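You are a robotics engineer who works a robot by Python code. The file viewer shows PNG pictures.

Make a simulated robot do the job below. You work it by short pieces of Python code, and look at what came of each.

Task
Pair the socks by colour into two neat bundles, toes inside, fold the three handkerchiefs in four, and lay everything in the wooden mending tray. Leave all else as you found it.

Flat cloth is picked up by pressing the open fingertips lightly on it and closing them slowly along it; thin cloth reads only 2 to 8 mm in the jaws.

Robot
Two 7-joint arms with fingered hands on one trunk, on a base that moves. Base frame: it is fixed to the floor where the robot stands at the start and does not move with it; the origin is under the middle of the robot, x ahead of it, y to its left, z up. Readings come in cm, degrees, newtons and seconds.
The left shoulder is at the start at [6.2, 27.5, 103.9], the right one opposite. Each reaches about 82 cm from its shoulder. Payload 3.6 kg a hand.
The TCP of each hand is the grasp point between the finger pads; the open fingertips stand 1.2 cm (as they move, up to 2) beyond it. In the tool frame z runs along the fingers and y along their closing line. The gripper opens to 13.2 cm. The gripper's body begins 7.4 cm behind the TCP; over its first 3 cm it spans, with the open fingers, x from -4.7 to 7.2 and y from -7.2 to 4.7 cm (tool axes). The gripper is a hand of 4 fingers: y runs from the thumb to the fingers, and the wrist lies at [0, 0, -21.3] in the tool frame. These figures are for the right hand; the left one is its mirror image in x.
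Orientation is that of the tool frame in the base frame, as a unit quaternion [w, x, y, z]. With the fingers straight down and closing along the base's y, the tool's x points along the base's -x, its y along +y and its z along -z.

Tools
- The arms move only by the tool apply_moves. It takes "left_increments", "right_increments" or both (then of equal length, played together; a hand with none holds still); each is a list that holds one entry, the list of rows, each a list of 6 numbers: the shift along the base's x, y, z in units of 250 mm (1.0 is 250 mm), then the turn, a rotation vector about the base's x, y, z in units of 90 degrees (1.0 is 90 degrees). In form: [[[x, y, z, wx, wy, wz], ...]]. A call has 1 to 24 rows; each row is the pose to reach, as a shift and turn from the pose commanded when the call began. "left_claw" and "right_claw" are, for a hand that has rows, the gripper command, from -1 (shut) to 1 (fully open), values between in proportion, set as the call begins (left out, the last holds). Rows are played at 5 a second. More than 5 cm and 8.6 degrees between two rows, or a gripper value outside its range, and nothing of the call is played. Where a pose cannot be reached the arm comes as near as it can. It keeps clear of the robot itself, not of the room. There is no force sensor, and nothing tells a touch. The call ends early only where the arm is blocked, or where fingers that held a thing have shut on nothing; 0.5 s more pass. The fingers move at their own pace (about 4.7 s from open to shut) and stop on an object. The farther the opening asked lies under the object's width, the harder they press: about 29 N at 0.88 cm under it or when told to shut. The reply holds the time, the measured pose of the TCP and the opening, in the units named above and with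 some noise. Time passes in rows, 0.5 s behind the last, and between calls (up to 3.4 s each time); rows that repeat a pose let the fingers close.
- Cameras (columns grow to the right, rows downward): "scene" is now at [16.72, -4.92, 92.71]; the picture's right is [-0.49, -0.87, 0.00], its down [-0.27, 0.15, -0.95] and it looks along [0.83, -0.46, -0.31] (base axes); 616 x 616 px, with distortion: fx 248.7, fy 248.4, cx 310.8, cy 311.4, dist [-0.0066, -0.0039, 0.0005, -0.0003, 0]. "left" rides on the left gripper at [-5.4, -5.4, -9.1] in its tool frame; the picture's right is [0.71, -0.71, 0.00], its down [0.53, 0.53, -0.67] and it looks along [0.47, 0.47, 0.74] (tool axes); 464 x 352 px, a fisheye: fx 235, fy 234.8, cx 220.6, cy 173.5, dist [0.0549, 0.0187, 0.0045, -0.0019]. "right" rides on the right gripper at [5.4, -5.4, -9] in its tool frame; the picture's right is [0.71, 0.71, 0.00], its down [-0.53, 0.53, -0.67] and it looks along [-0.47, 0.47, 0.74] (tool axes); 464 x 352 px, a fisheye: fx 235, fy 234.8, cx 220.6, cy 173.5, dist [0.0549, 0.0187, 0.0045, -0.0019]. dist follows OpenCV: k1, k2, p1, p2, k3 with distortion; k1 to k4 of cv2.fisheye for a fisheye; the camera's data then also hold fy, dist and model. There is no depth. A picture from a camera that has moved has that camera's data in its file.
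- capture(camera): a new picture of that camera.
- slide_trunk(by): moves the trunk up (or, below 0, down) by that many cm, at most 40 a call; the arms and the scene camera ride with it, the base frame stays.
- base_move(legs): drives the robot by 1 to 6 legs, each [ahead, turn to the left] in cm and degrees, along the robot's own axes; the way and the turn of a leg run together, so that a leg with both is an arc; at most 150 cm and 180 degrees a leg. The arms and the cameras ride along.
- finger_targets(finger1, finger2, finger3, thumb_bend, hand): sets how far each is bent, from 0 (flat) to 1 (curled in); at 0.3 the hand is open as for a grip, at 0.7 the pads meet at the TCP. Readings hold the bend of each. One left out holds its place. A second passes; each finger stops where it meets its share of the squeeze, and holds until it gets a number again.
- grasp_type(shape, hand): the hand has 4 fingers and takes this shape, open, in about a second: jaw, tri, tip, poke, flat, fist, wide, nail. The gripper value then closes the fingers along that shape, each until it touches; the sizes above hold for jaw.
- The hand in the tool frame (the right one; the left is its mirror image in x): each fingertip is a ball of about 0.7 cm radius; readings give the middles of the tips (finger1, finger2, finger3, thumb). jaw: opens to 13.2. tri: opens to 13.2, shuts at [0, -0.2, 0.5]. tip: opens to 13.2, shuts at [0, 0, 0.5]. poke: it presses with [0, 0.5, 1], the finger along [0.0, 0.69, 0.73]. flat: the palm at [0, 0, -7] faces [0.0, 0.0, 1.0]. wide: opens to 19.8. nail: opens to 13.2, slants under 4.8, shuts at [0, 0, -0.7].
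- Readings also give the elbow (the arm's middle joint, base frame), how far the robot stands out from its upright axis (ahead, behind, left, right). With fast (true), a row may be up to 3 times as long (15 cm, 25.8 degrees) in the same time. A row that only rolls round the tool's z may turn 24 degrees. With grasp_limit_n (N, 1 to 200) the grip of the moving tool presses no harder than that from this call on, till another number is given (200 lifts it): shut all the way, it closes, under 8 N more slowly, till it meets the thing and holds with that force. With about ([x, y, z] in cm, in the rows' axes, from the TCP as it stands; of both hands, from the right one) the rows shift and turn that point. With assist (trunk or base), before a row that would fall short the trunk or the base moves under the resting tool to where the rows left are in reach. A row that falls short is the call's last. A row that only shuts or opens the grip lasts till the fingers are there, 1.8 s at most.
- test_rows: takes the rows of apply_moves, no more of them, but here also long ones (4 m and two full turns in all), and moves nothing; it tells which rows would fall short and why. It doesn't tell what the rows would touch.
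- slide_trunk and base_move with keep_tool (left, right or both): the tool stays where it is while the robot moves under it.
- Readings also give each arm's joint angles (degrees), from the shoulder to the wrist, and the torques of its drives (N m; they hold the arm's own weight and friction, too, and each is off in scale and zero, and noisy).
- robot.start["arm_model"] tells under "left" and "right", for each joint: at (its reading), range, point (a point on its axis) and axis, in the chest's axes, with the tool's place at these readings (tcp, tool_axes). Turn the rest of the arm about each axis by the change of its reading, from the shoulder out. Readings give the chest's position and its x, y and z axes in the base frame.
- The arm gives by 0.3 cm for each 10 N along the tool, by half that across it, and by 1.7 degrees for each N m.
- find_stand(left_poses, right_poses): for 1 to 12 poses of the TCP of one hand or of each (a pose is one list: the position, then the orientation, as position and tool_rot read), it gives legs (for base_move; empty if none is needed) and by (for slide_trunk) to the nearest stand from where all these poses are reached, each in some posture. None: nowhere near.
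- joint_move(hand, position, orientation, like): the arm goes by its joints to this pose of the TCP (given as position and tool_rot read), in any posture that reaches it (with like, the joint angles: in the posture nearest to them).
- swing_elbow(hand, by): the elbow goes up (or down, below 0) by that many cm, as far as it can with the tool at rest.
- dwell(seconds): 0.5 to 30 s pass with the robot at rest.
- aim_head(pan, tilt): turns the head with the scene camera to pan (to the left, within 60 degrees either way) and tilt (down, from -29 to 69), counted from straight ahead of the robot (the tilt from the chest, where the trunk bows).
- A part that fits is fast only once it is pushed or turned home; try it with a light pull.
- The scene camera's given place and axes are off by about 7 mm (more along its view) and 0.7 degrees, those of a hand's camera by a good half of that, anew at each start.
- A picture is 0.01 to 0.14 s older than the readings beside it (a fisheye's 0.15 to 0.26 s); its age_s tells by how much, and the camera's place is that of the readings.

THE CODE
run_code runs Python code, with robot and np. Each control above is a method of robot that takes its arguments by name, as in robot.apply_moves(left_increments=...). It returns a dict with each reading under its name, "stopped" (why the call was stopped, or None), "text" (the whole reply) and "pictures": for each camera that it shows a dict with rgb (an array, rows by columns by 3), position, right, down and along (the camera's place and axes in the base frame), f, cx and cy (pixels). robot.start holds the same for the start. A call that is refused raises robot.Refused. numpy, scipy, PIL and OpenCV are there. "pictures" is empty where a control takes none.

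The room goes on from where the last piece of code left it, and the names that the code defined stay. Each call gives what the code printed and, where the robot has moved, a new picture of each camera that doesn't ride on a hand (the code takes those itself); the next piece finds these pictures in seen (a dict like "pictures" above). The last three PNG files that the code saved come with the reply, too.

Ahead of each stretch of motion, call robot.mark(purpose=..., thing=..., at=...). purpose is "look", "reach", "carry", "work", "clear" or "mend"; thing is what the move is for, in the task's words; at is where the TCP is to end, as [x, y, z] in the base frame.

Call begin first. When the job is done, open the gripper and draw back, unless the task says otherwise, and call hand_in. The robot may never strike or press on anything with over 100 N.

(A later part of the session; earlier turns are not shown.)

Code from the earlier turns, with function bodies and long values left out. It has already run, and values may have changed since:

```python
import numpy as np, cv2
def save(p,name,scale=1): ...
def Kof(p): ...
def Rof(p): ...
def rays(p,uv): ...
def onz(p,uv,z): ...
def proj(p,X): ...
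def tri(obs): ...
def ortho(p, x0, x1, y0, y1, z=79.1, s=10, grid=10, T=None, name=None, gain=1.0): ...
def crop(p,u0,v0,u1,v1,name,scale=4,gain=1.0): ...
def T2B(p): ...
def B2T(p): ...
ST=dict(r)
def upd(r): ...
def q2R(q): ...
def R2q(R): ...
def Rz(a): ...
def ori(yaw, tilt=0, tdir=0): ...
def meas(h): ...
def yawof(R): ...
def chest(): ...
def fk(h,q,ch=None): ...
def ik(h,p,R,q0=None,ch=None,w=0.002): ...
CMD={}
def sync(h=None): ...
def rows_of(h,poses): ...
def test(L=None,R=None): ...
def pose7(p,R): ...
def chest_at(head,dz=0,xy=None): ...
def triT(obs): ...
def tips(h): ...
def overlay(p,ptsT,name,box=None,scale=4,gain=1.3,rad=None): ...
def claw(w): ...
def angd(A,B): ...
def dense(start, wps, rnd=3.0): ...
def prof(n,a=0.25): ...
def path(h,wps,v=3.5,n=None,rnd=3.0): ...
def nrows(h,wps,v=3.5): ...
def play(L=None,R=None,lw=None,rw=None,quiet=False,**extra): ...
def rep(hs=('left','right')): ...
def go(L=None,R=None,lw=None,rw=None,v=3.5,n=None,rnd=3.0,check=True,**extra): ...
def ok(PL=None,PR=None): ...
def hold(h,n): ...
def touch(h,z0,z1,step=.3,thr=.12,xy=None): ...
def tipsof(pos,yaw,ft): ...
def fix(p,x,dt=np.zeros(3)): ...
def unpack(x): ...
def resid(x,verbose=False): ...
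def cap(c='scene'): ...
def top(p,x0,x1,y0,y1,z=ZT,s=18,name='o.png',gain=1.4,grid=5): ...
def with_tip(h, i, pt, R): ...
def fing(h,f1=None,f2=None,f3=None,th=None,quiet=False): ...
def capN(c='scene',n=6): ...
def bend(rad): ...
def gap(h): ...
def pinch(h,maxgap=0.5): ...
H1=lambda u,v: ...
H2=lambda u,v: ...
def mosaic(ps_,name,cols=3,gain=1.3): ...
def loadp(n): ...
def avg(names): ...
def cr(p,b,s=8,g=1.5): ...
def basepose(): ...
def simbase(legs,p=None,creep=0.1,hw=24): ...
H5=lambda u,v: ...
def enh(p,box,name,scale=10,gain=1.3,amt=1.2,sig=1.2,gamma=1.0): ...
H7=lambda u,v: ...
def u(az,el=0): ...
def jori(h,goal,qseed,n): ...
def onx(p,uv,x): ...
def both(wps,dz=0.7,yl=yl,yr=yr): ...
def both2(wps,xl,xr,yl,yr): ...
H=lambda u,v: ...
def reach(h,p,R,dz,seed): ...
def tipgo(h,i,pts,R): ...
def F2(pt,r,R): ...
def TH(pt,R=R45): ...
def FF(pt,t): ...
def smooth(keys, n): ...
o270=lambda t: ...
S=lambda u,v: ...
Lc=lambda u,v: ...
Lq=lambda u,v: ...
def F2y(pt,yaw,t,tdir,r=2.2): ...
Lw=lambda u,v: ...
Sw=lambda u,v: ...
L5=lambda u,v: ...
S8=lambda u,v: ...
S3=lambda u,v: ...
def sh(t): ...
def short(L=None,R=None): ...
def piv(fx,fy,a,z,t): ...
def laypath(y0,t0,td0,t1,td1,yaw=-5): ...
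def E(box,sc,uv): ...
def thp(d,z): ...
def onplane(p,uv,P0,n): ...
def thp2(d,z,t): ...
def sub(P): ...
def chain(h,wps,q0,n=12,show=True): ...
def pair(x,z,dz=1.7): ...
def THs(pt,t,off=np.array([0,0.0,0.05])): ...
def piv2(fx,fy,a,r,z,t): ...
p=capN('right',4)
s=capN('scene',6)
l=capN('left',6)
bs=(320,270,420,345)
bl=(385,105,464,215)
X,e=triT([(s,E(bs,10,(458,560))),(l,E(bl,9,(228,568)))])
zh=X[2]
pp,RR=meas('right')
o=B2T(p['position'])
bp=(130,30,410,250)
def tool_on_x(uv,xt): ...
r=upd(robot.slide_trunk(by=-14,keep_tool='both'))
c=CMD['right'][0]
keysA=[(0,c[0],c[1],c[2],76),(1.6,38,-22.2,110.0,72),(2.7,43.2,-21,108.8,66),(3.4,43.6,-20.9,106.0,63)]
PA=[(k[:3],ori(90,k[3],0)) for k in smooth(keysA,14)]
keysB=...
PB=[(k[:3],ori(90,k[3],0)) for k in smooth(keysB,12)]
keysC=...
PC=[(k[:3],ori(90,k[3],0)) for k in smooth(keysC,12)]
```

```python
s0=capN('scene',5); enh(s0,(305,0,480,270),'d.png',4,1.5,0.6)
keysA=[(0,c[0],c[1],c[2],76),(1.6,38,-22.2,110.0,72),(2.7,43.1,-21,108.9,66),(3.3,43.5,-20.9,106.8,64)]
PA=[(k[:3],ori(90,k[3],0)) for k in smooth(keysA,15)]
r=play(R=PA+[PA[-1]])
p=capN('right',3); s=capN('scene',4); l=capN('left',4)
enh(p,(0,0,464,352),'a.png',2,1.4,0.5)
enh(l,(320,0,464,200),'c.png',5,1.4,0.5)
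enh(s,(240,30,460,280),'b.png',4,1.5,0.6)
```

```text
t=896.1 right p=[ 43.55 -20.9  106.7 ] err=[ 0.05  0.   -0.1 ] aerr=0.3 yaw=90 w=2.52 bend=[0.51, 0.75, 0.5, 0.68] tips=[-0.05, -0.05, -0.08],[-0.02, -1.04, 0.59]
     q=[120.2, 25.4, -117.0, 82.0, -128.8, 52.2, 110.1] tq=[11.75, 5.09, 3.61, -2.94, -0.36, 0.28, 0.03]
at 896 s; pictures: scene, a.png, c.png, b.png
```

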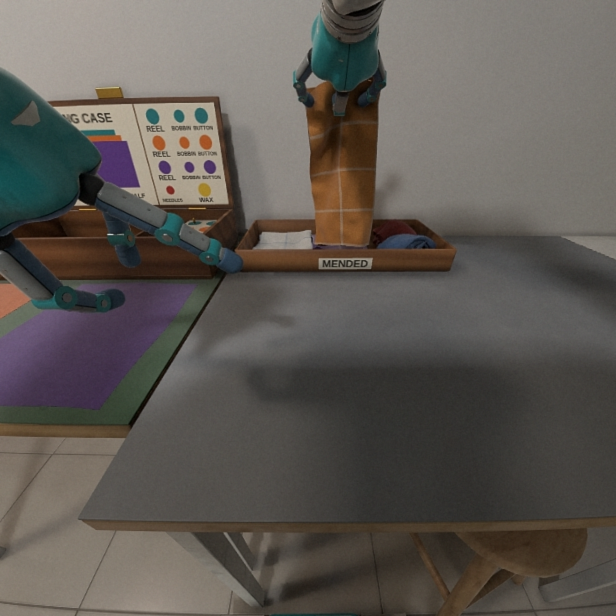

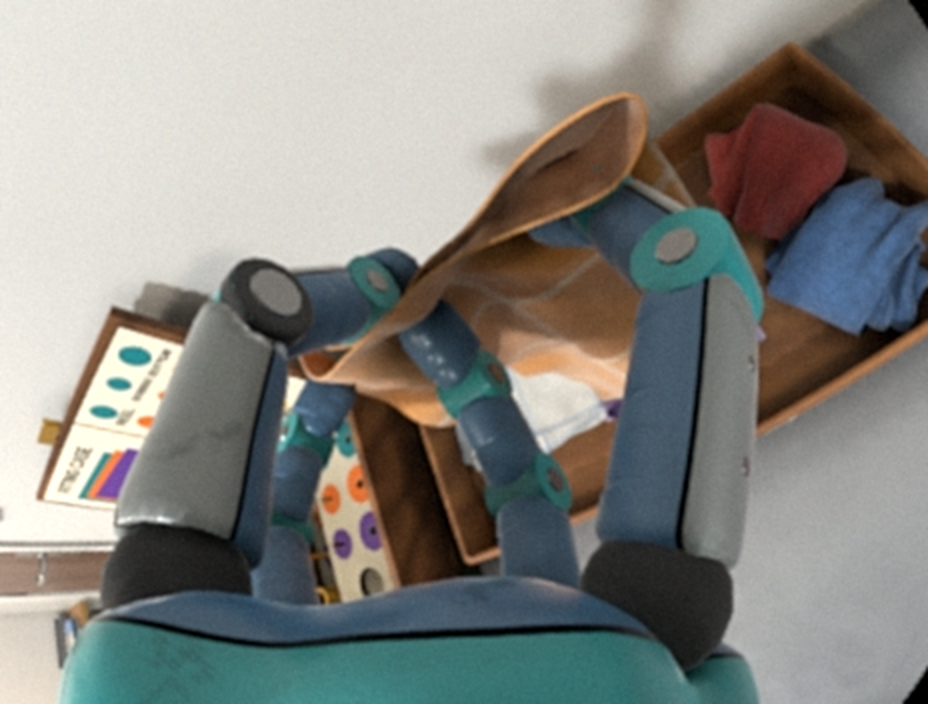

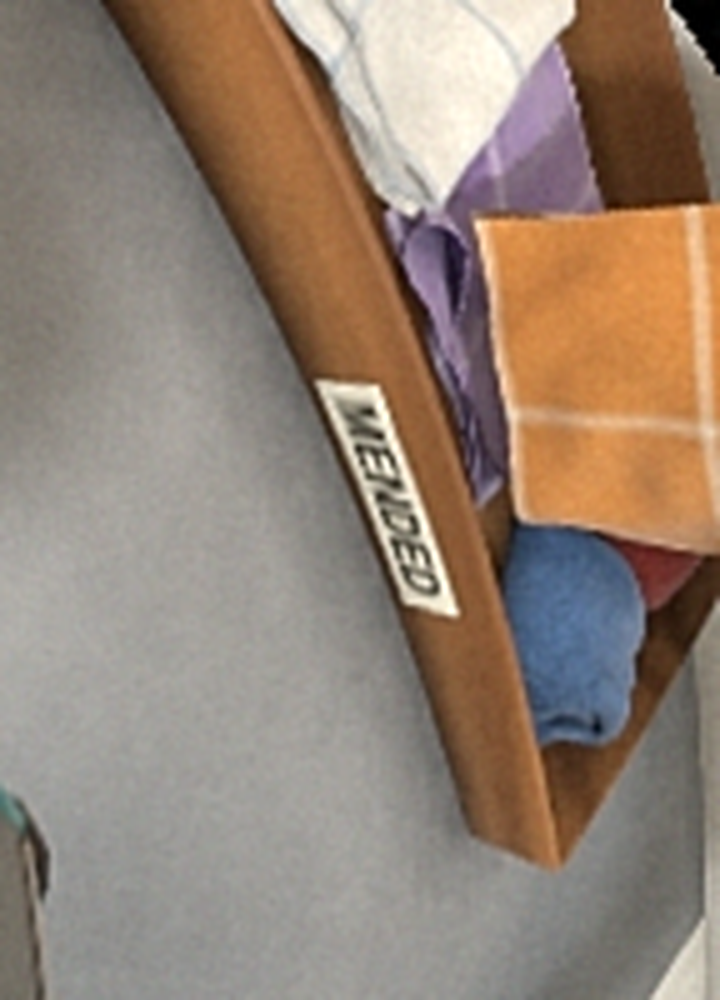

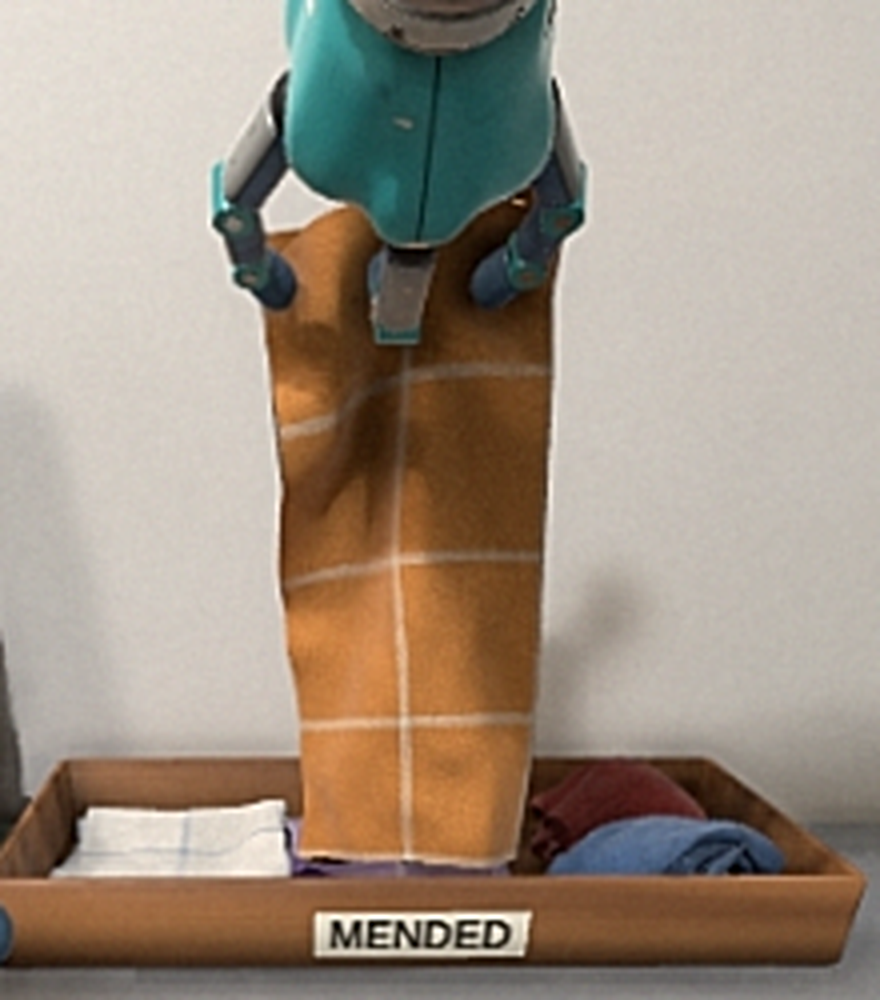

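```python
s=capN('scene',6); l=capN('left',6)
bs=(300,215,390,260); bl=(385,20,464,120)
enh(s,bs,'b.png',12,1.5,0.6); enh(l,bl,'c.png',10,1.3,0.6)
b4=(240,30,460,280); b5=(320,0,464,200)
for nm,a_,b_ in [('left corner',(298,860),(473,219)),('hem mid',(407,863),(510,413)),('line1 left',(301,725),(695,208)),('line1 mid',(404,720),(707,431))]:
    X,e=triT([(s,E(b4,4,a_)),(l,E(b5,5,b_))]); print(nm,X.round(1),e)
print('lilac near edge from left cam',[B2T(onz(l,E(b5,5,uv),z)).round(1) for uv,z in [((388,212),82),((440,350),82),((483,503),81.5)]])
```

```text
left corner [ 45.1 -17.4  82.8] [0.47 0.47]
hem mid [ 42.5 -22.8  83.6] [0.4 0.4]
line1 left [ 46.1 -17.6  89.2] [0.48 0.48]
line1 mid [ 42.4 -22.2  90.2] [0.53 0.53]
lilac near edge from left cam [array([[ 41.7, -14.6,  82. ]]), array([[ 41.7, -19.7,  82. ]]), array([[ 41.9, -26.5,  81.5]])]
at 896 s; pictures: b.png, c.png
```

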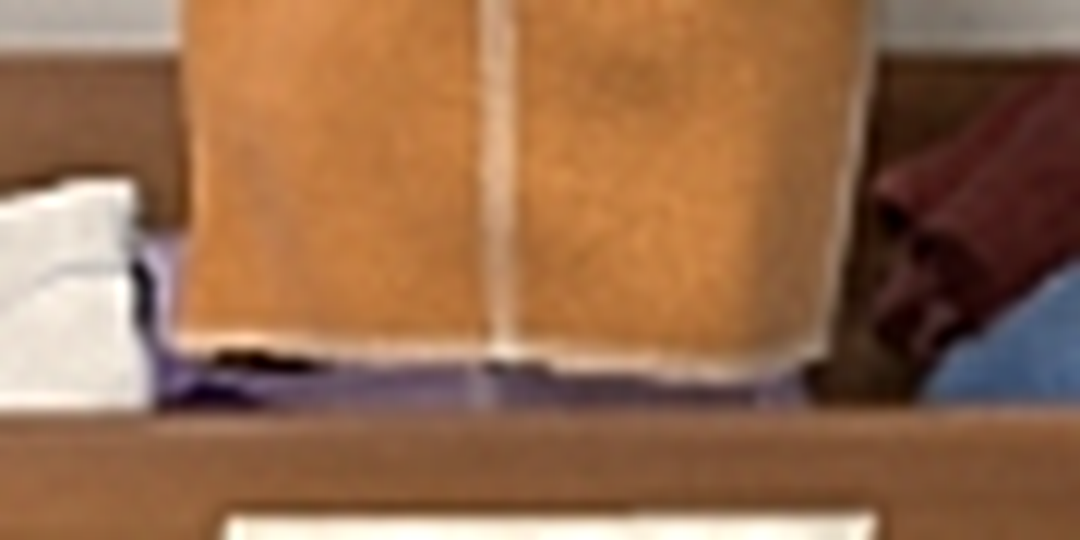

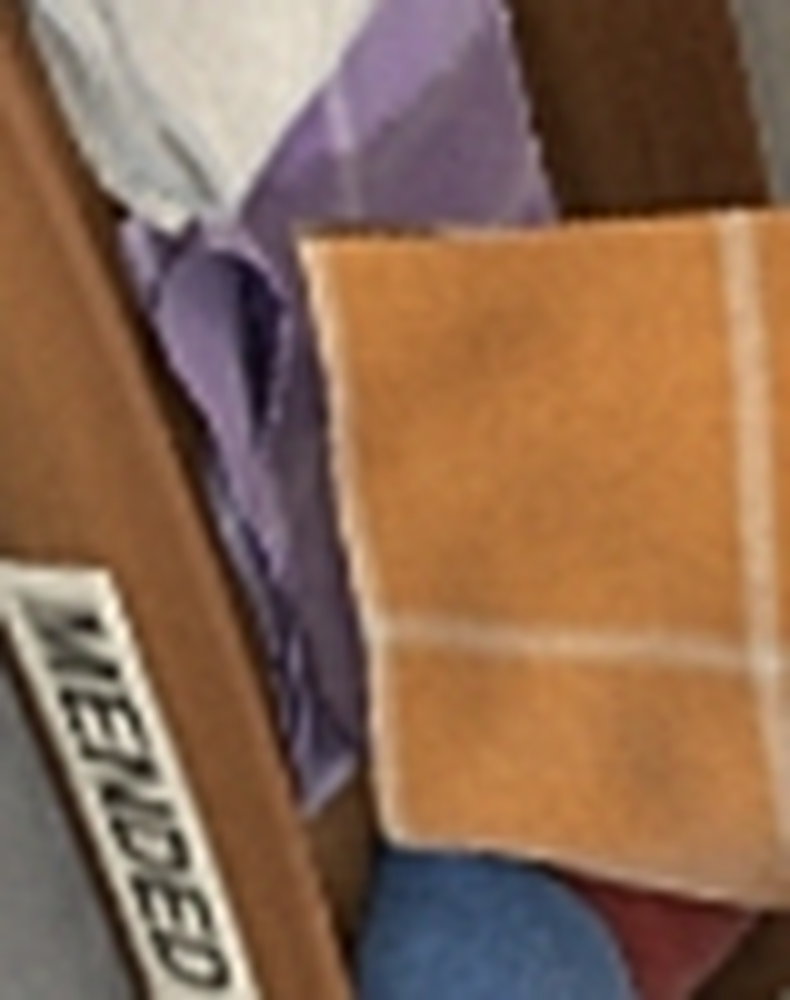

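```python
c=CMD['right'][0]
keysB=[(0,c[0],c[1],c[2],64),(0.35,44.0,-20.9,105.6,63.5),(0.75,45.3,-21.1,104.4,63),(1.3,47.0,-21.4,102.7,62),(2.8,51.0,-22.1,98.6,60),(4.1,54.3,-22.5,94.9,58)]
PB=[(k[:3],ori(90,k[3],0)) for k in smooth(keysB,15)]
t_=short(R=PB); print(t_)
if t_=='ok':
    robot.mark(purpose='work',thing='orange handkerchief',at=list(T2B(PB[-1][0])))
    r=play(R=PB)
p=capN('right',3); s=capN('scene',4); l=capN('left',5)
enh(p,(0,0,464,352),'a.png',2,1.4,0.5)
enh(l,(360,0,464,130),'c.png',8,1.4,0.5)
enh(s,(280,130,410,275),'b.png',7,1.5,0.6)
```

```text
ok
t=899.7 right p=[ 54.36 -22.5   94.87] err=[ 0.06  0.   -0.03] aerr=0.4 yaw=90 w=2.52 bend=[0.51, 0.75, 0.5, 0.68] tips=[-0.05, -0.05, -0.08],[-0.02, -1.04, 0.59]
     q=[95.8, 5.8, -114.1, 26.3, -109.1, 33.6, 71.6] tq=[13.97, 5.01, 2.06, -2.7, -0.24, -0.36, 0.05]
at 900 s; pictures: scene, a.png, c.png, b.png
```

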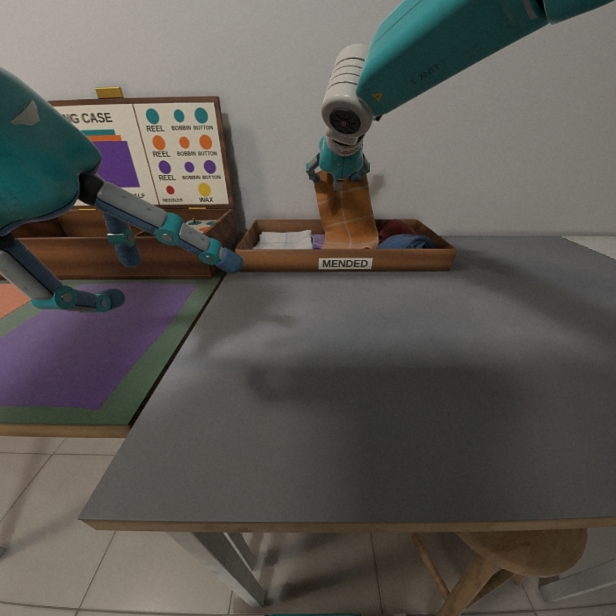

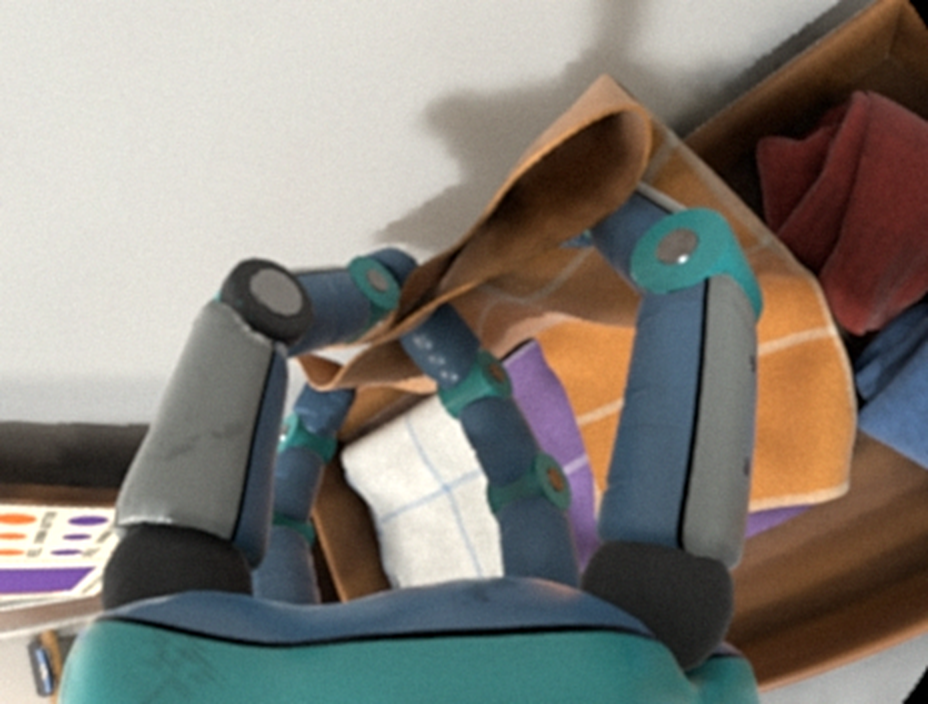

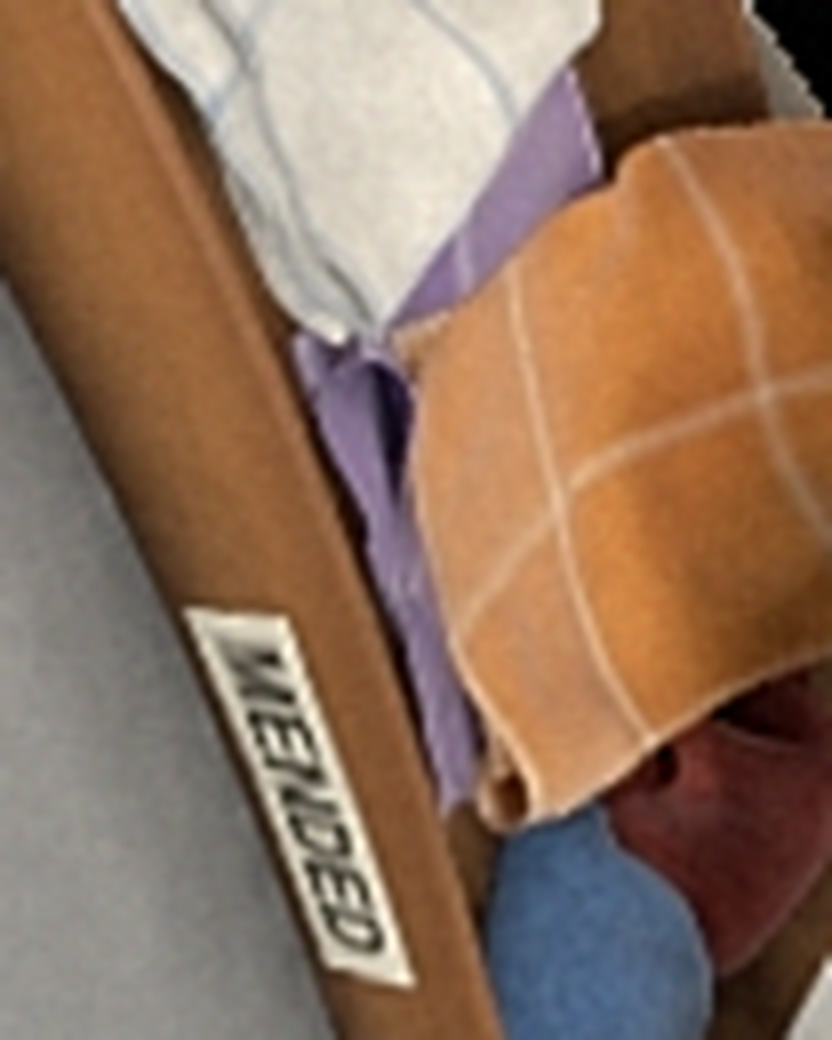

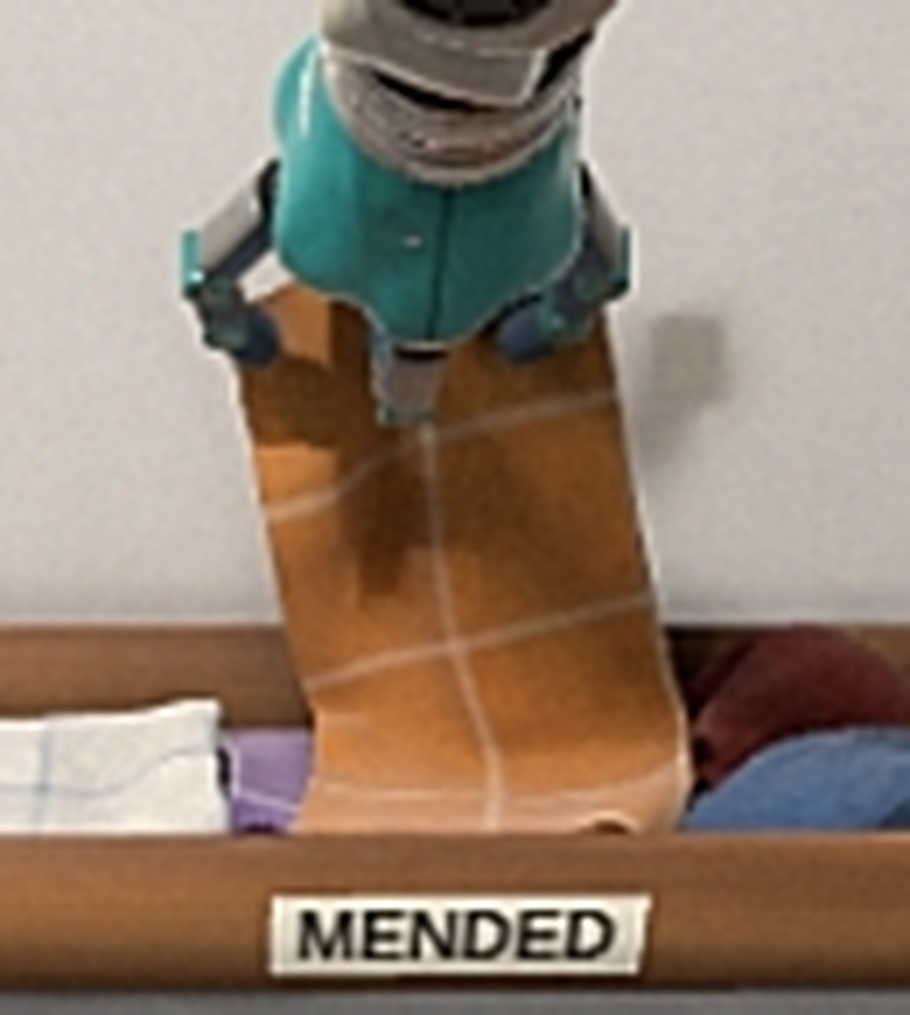

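```python
p=capN('right',5); s=capN('scene',6); l=capN('left',6)
top(p,38,62,-38,-10,82.6,35,'a.png',1.5,True)
bl=(360,0,464,130); bs=(280,130,410,275)
enh(l,(400,70,450,120),'c.png',18,1.5,0.7)
enh(s,(315,225,390,255),'b.png',14,1.6,0.7)
pts={'cross1':((497,795),(560,505),None),'cross2':((455,652),(765,395),None),'l2 left':((308,690),(665,140),None),'l1 left':((315,785),(515,262),None),'l1 right':((690,780),(652,745),(833,335))}
for nm,(a_,b_,c_) in pts.items():
    X,e=triT([(s,E(bs,7,a_)),(l,E(bl,8,b_))]); print(nm,X.round(1),e)
print('l1 right (hand+scene)',triT([(s,E(bs,7,(690,780))),(p,E((0,0),2,(833,335)))]))
print('hem right (hand+left)',triT([(l,E(bl,8,(540,815))),(p,E((0,0),2,(848,490)))]))
print('l1 left (hand+left)',triT([(l,E(bl,8,(515,262))),(p,E((0,0),2,(578,422)))]))
```

```text
cross1 [ 51.  -26.   80.8] [0.61 0.61]
cross2 [ 53.8 -24.7  84.8] [0.48 0.48]
l2 left [ 56.4 -19.9  82.7] [0.54 0.54]
l1 left [ 51.9 -20.   80.9] [0.55 0.55]
l1 right [ 49.9 -32.1  81.9] [0.28 0.28]
l1 right (hand+scene) (array([ 49.65, -32.14,  82.33]), array([0.06, 0.06]))
hem right (hand+left) (array([ 44.12, -29.39,  81.94]), array([0.4, 0.4]))
l1 left (hand+left) (array([ 52.24, -19.92,  80.24]), array([0.2, 0.2]))
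at 900 s; pictures: a.png, c.png, b.png
```

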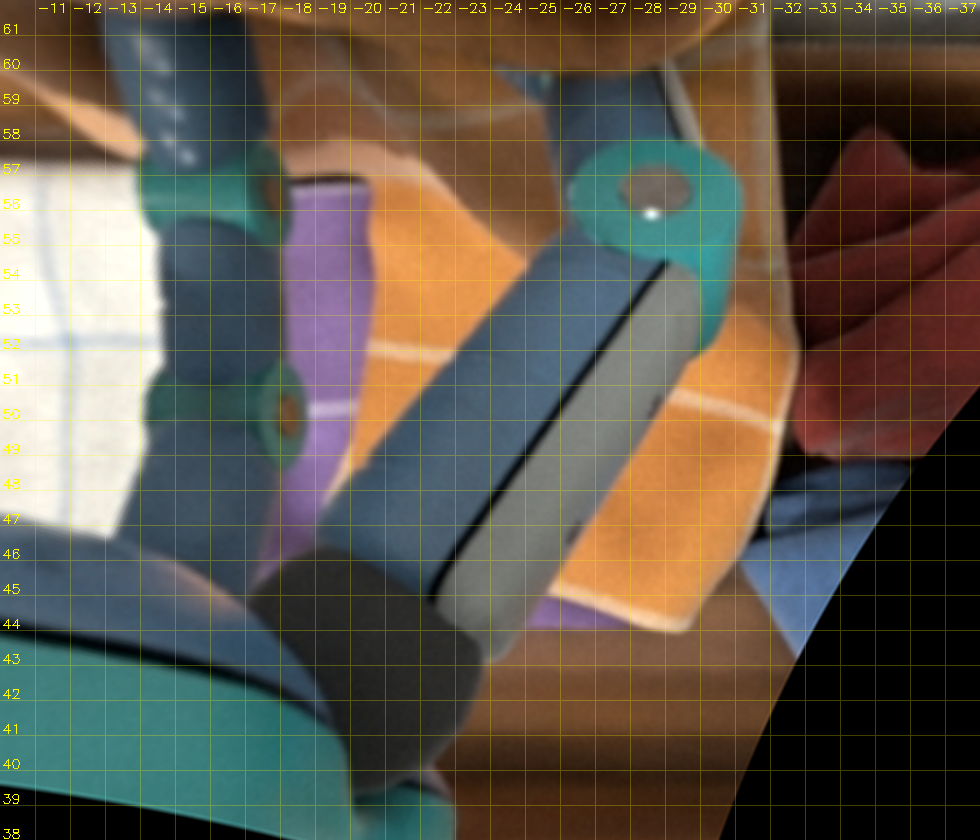

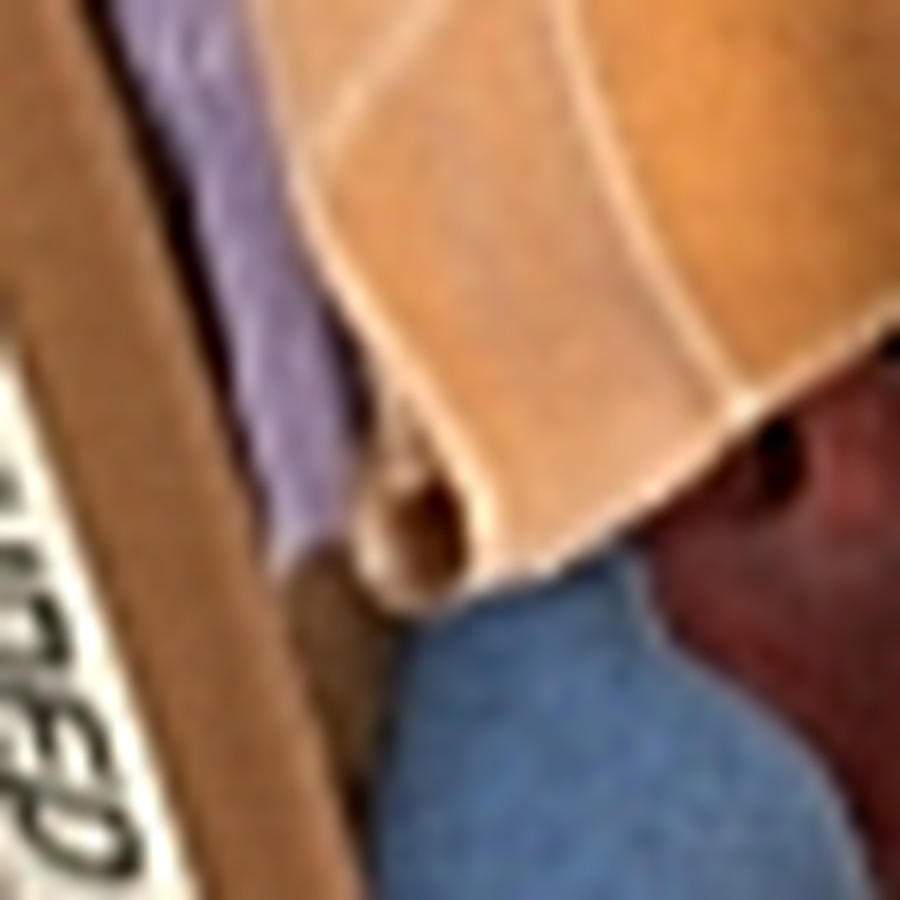

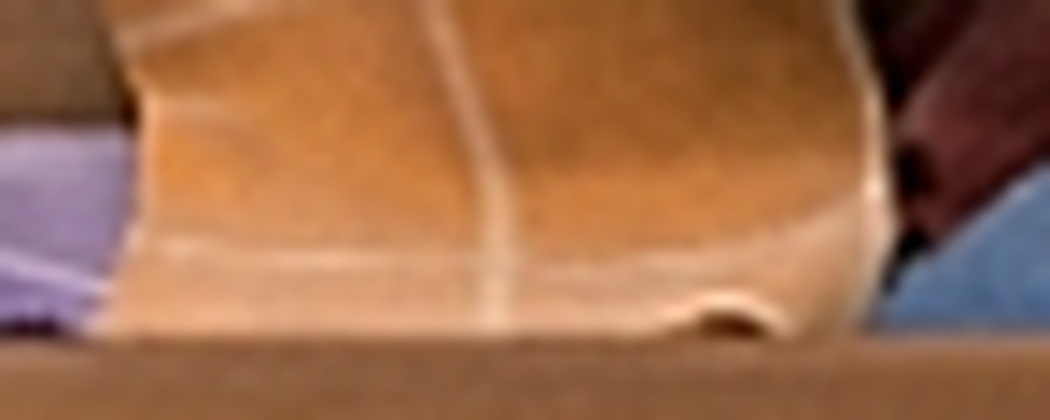

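```python
c=CMD['right'][0]
keysU=[(0,c[0],c[1],c[2],58,0),(1.3,50.4,-22.1,98.7,60,0),(2.7,46.2,-21.4,103.0,62,2),(3.5,43.9,-20.6,106.0,63.5,7),(4.0,42.9,-19.9,107.0,64,12)]
PU=[(k[:3],ori(90+k[4],k[3],k[4])) for k in smooth(keysU,15)]
t_=short(R=PU); print(t_)
keysB=[(0,42.9,-19.9,107.0,64,12),(0.4,43.0,-19.9,105.5,63.5,12),(0.8,44.1,-20.0,104.3,63,12),(1.35,45.7,-20.3,102.6,62,11),(2.85,49.7,-21.1,98.5,60,9),(4.15,53.2,-21.8,94.7,58,7)]
PB=[(k[:3],ori(90+k[4],k[3],k[4])) for k in smooth(keysB,15)]
print(short(R=sub(PU+PB)))
if t_=='ok':
    robot.mark(purpose='mend',thing='orange handkerchief',at=list(T2B(PU[-1][0])))
    r=play(R=PU+[PU[-1]])
p=capN('right',3); s=capN('scene',5); l=capN('left',5)
enh(p,(0,0,464,352),'a.png',2,1.4,0.5)
enh(l,(360,0,464,130),'c.png',8,1.4,0.5)
enh(s,(240,30,460,280),'b.png',4,1.5,0.6)
```

```text
ok
ok
t=903.2 right p=[ 42.89 -19.91 106.9 ] err=[-0.01 -0.01 -0.1 ] aerr=0.2 yaw=102 w=2.52 bend=[0.51, 0.75, 0.5, 0.68] tips=[-0.05, -0.05, -0.08],[-0.02, -1.04, 0.59]
     q=[120.6, 30.5, -117.9, 86.8, -135.9, 41.2, 109.0] tq=[12.22, 5.22, 4.07, -2.65, -0.26, 0.38, 0.0]
at 904 s; pictures: scene, a.png, c.png, b.png
```

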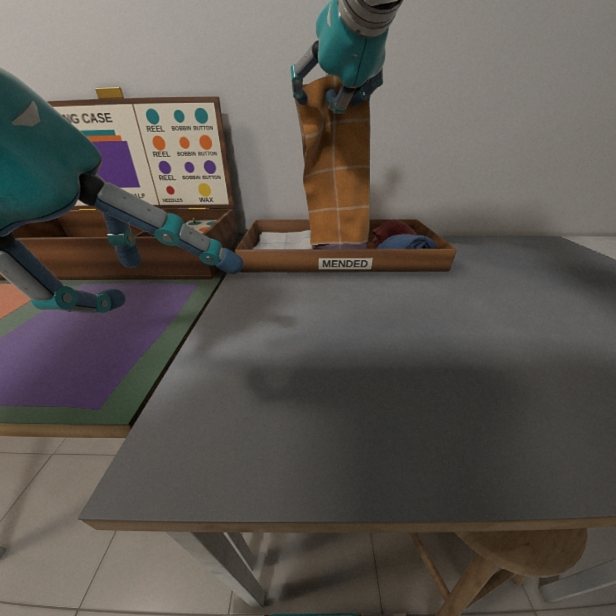

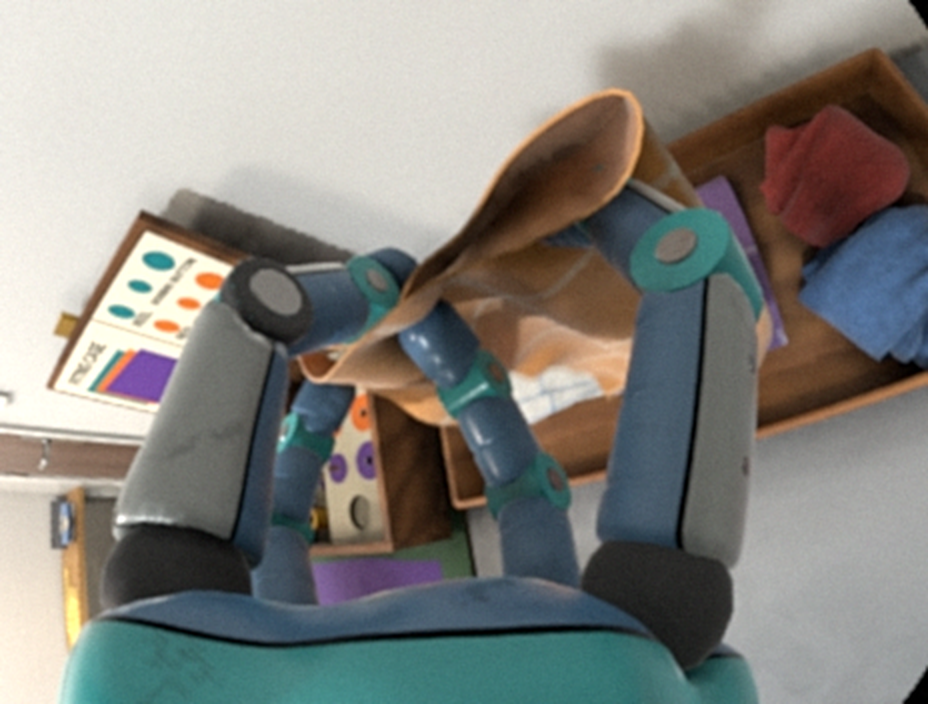

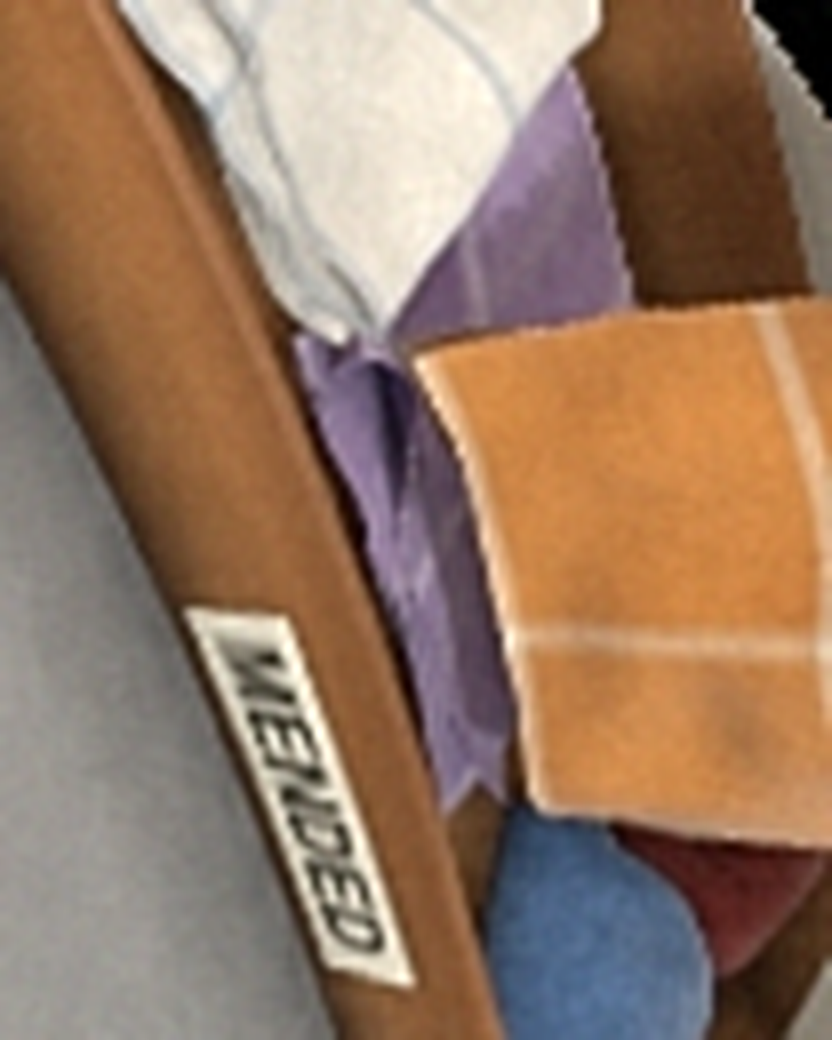

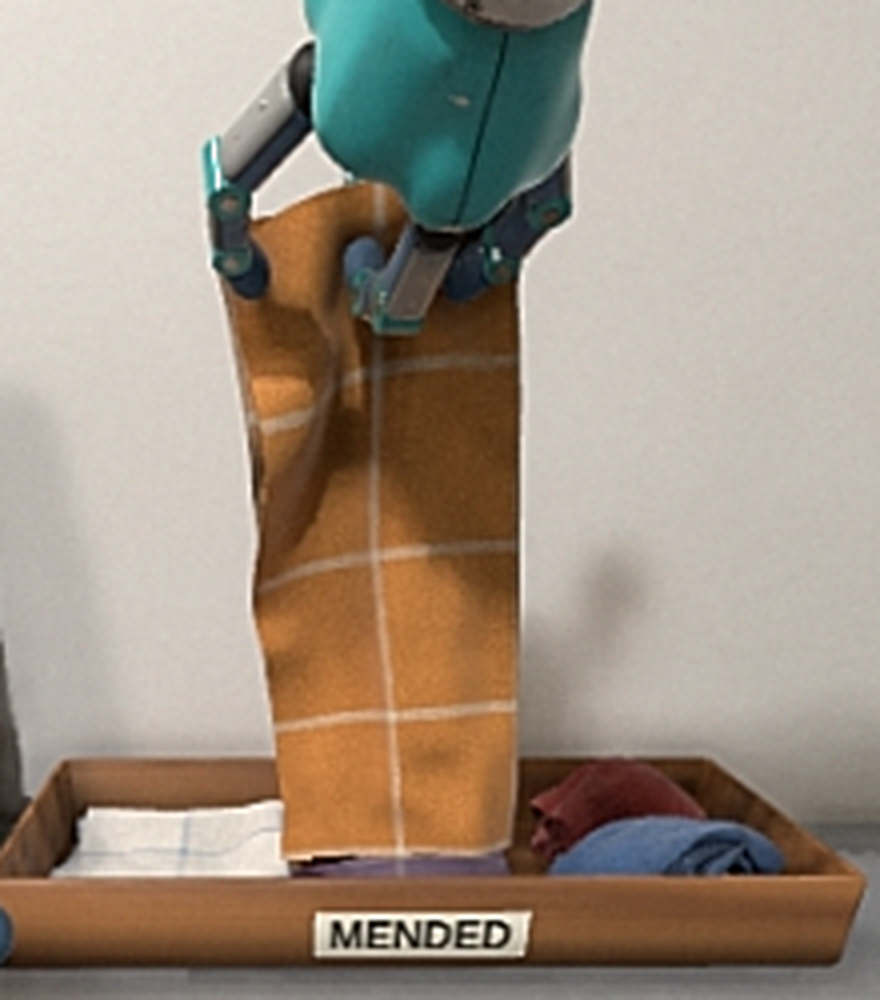

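```python
b4=(240,30,460,280); bl=(360,0,464,130)
for nm,a_,b_ in [('left corner',(281,860),(415,357)),('hem mid',(402,857),(508,637)),('line1 left',(274,728),(765,305)),('line1 mid',(392,715),(826,652))]:
    X,e=triT([(s,E(b4,4,a_)),(l,E(bl,8,b_))]); print(nm,X.round(1),e)
print([B2T(onz(s,E(b4,4,uv),83.8)).round(1) for uv in [(402,857),(470,858),(512,852)]], B2T(onz(l,E(bl,8,(535,808)),83.8)).round(1))
```

```text
left corner [ 43.7 -16.5  83.3] [0.5 0.5]
hem mid [ 43.  -22.6  83.7] [0.43 0.43]
line1 left [ 45.  -16.3  89.4] [0.48 0.48]
line1 mid [ 42.8 -21.7  90.3] [0.52 0.52]
[array([[ 43.9, -22.9,  83.8]]), array([[ 43.7, -26.3,  83.8]]), array([[ 44.6, -28.6,  83.8]])] [[ 41.5 -25.7  83.8]]
at 904 s; pictures: none, as the robot has not moved
```

```python
robot.mark(purpose='work',thing='orange handkerchief',at=list(T2B(PB[-1][0])))
r=play(R=PB)
p=capN('right',5); s=capN('scene',5); l=capN('left',5)
top(p,38,62,-38,-10,82.3,35,'a.png',1.5,True)
enh(l,(360,0,464,130),'c.png',8,1.4,0.5)
enh(s,(280,130,410,275),'b.png',7,1.5,0.6)
```

```text
t=907.7 right p=[ 53.29 -21.85  94.75] err=[ 0.09 -0.05  0.05] aerr=0.3 yaw=97 w=2.52 bend=[0.51, 0.75, 0.5, 0.68] tips=[-0.05, -0.05, -0.08],[-0.02, -1.04, 0.59]
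     q=[99.8, 11.9, -120.6, 40.4, -113.0, 26.9, 80.5] tq=[13.85, 5.24, 2.39, -2.8, -0.19, -0.02, 0.05]
at 908 s; pictures: scene, a.png, c.png, b.png
```

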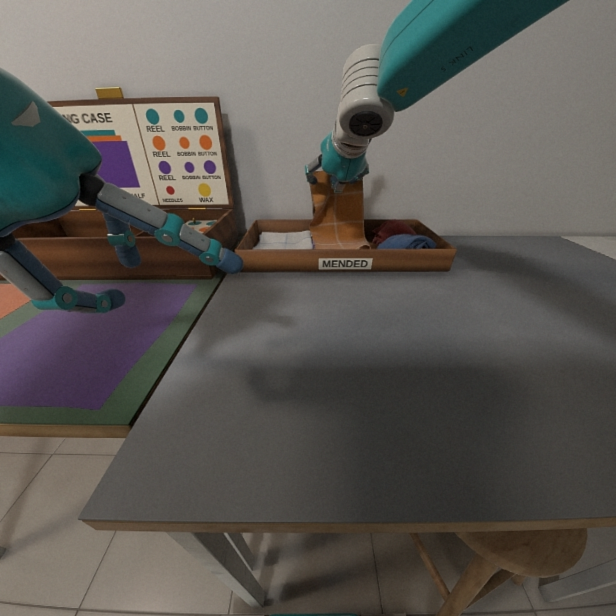

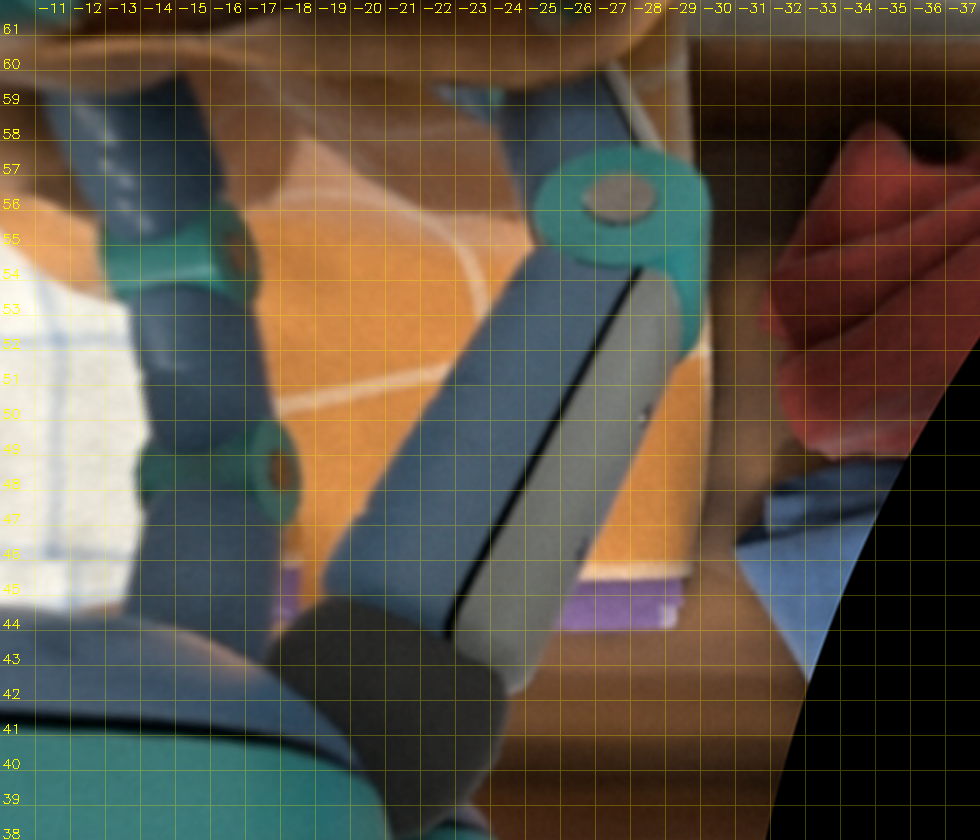

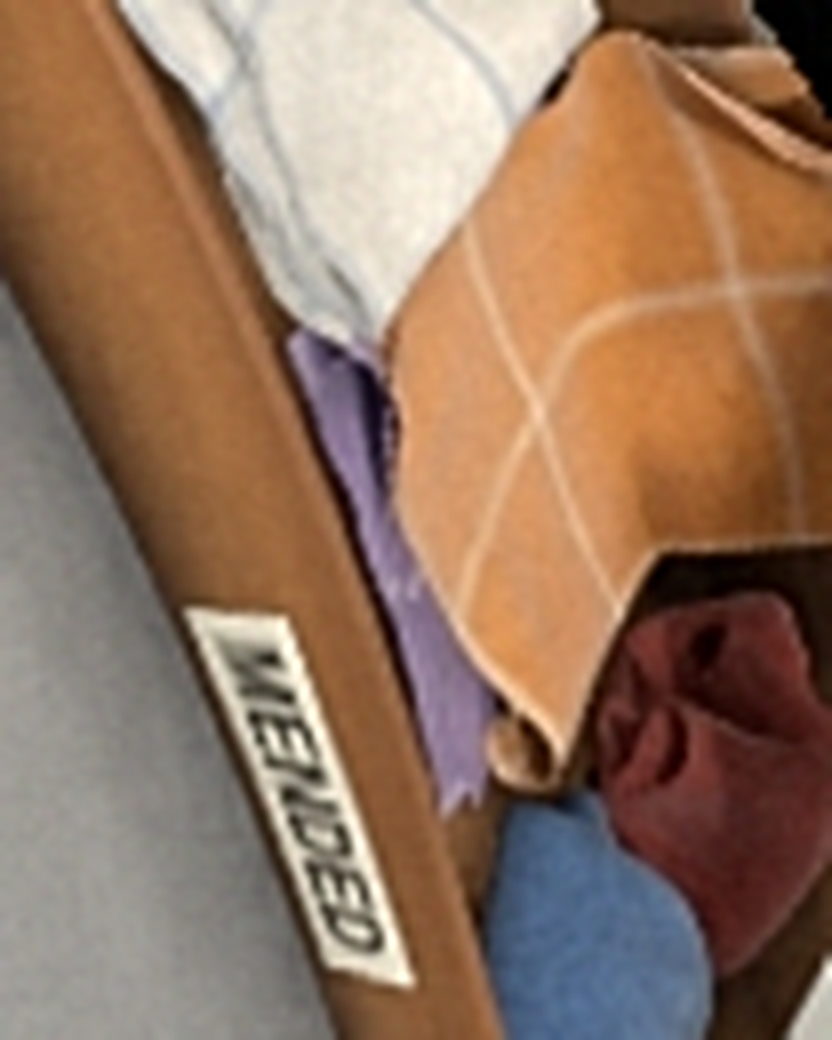

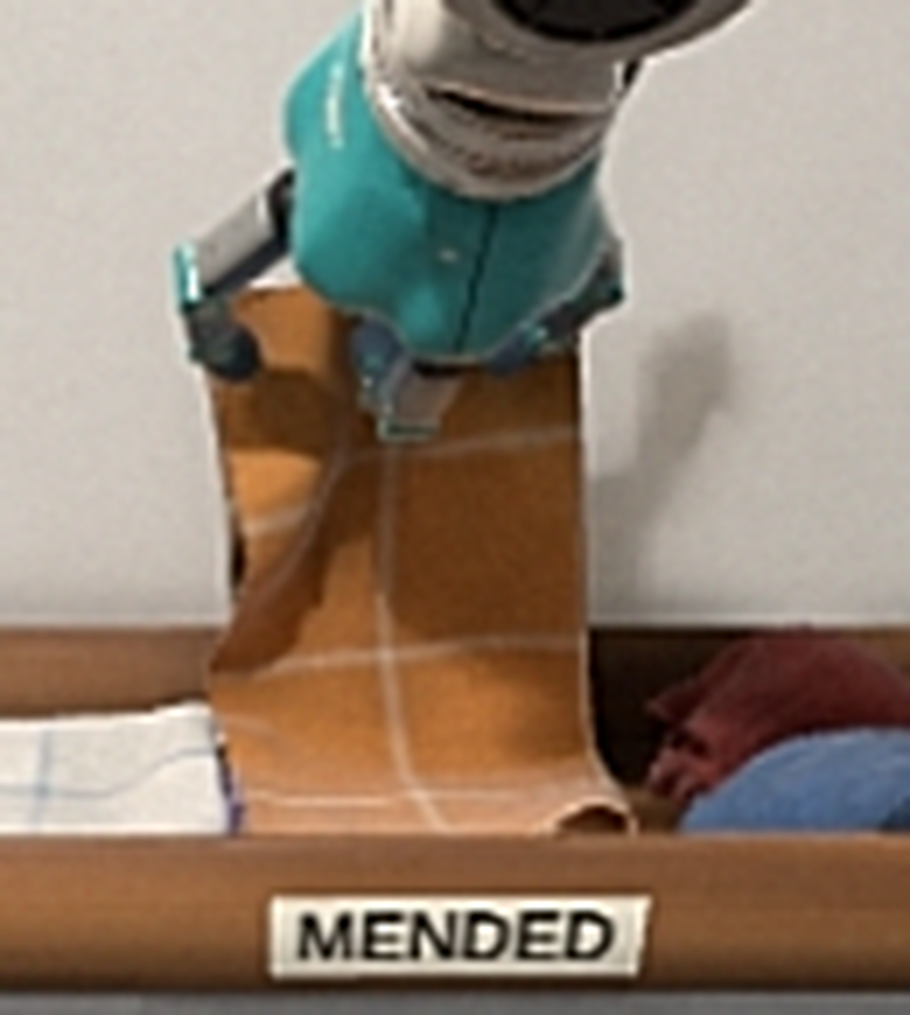

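```python
c=CMD['right'][0]
keysC=[(0,c[0],c[1],c[2],58,7),(0.7,53.6,-21.7,92.3,56,9),(1.4,52.4,-21.9,90.2,53,11),(2.3,50.2,-22.3,88.0,50,12),(3.1,48.0,-22.7,86.3,47,13),(3.65,46.6,-22.9,85.5,45,13)]
PC=[(k[:3],ori(90+k[4],k[3],k[4])) for k in smooth(keysC,14)]
t_=short(R=PC); print(t_)
if t_=='ok':
    robot.mark(purpose='work',thing='orange handkerchief',at=list(T2B(PC[-1][0])))
    r=play(R=PC)
p=capN('right',5); s=capN('scene',5); l=capN('left',5)
enh(p,(60,0,464,352),'a.png',3,1.4,0.5)
enh(l,(360,0,464,130),'c.png',8,1.4,0.5)
top(p,38,62,-38,-10,83,35,'b.png',1.5,True)
```

```text
ok
t=911.0 right p=[ 46.65 -22.9   85.49] err=[ 0.05 -0.   -0.01] aerr=0.4 yaw=103 w=2.52 bend=[0.51, 0.75, 0.5, 0.68] tips=[-0.05, -0.05, -0.08],[-0.02, -1.04, 0.59]
     q=[98.0, 17.5, -121.9, 56.6, -110.2, 25.8, 77.8] tq=[13.84, 5.21, 3.28, -2.43, -0.16, -0.14, 0.04]
at 911 s; pictures: scene, a.png, c.png, b.png
```

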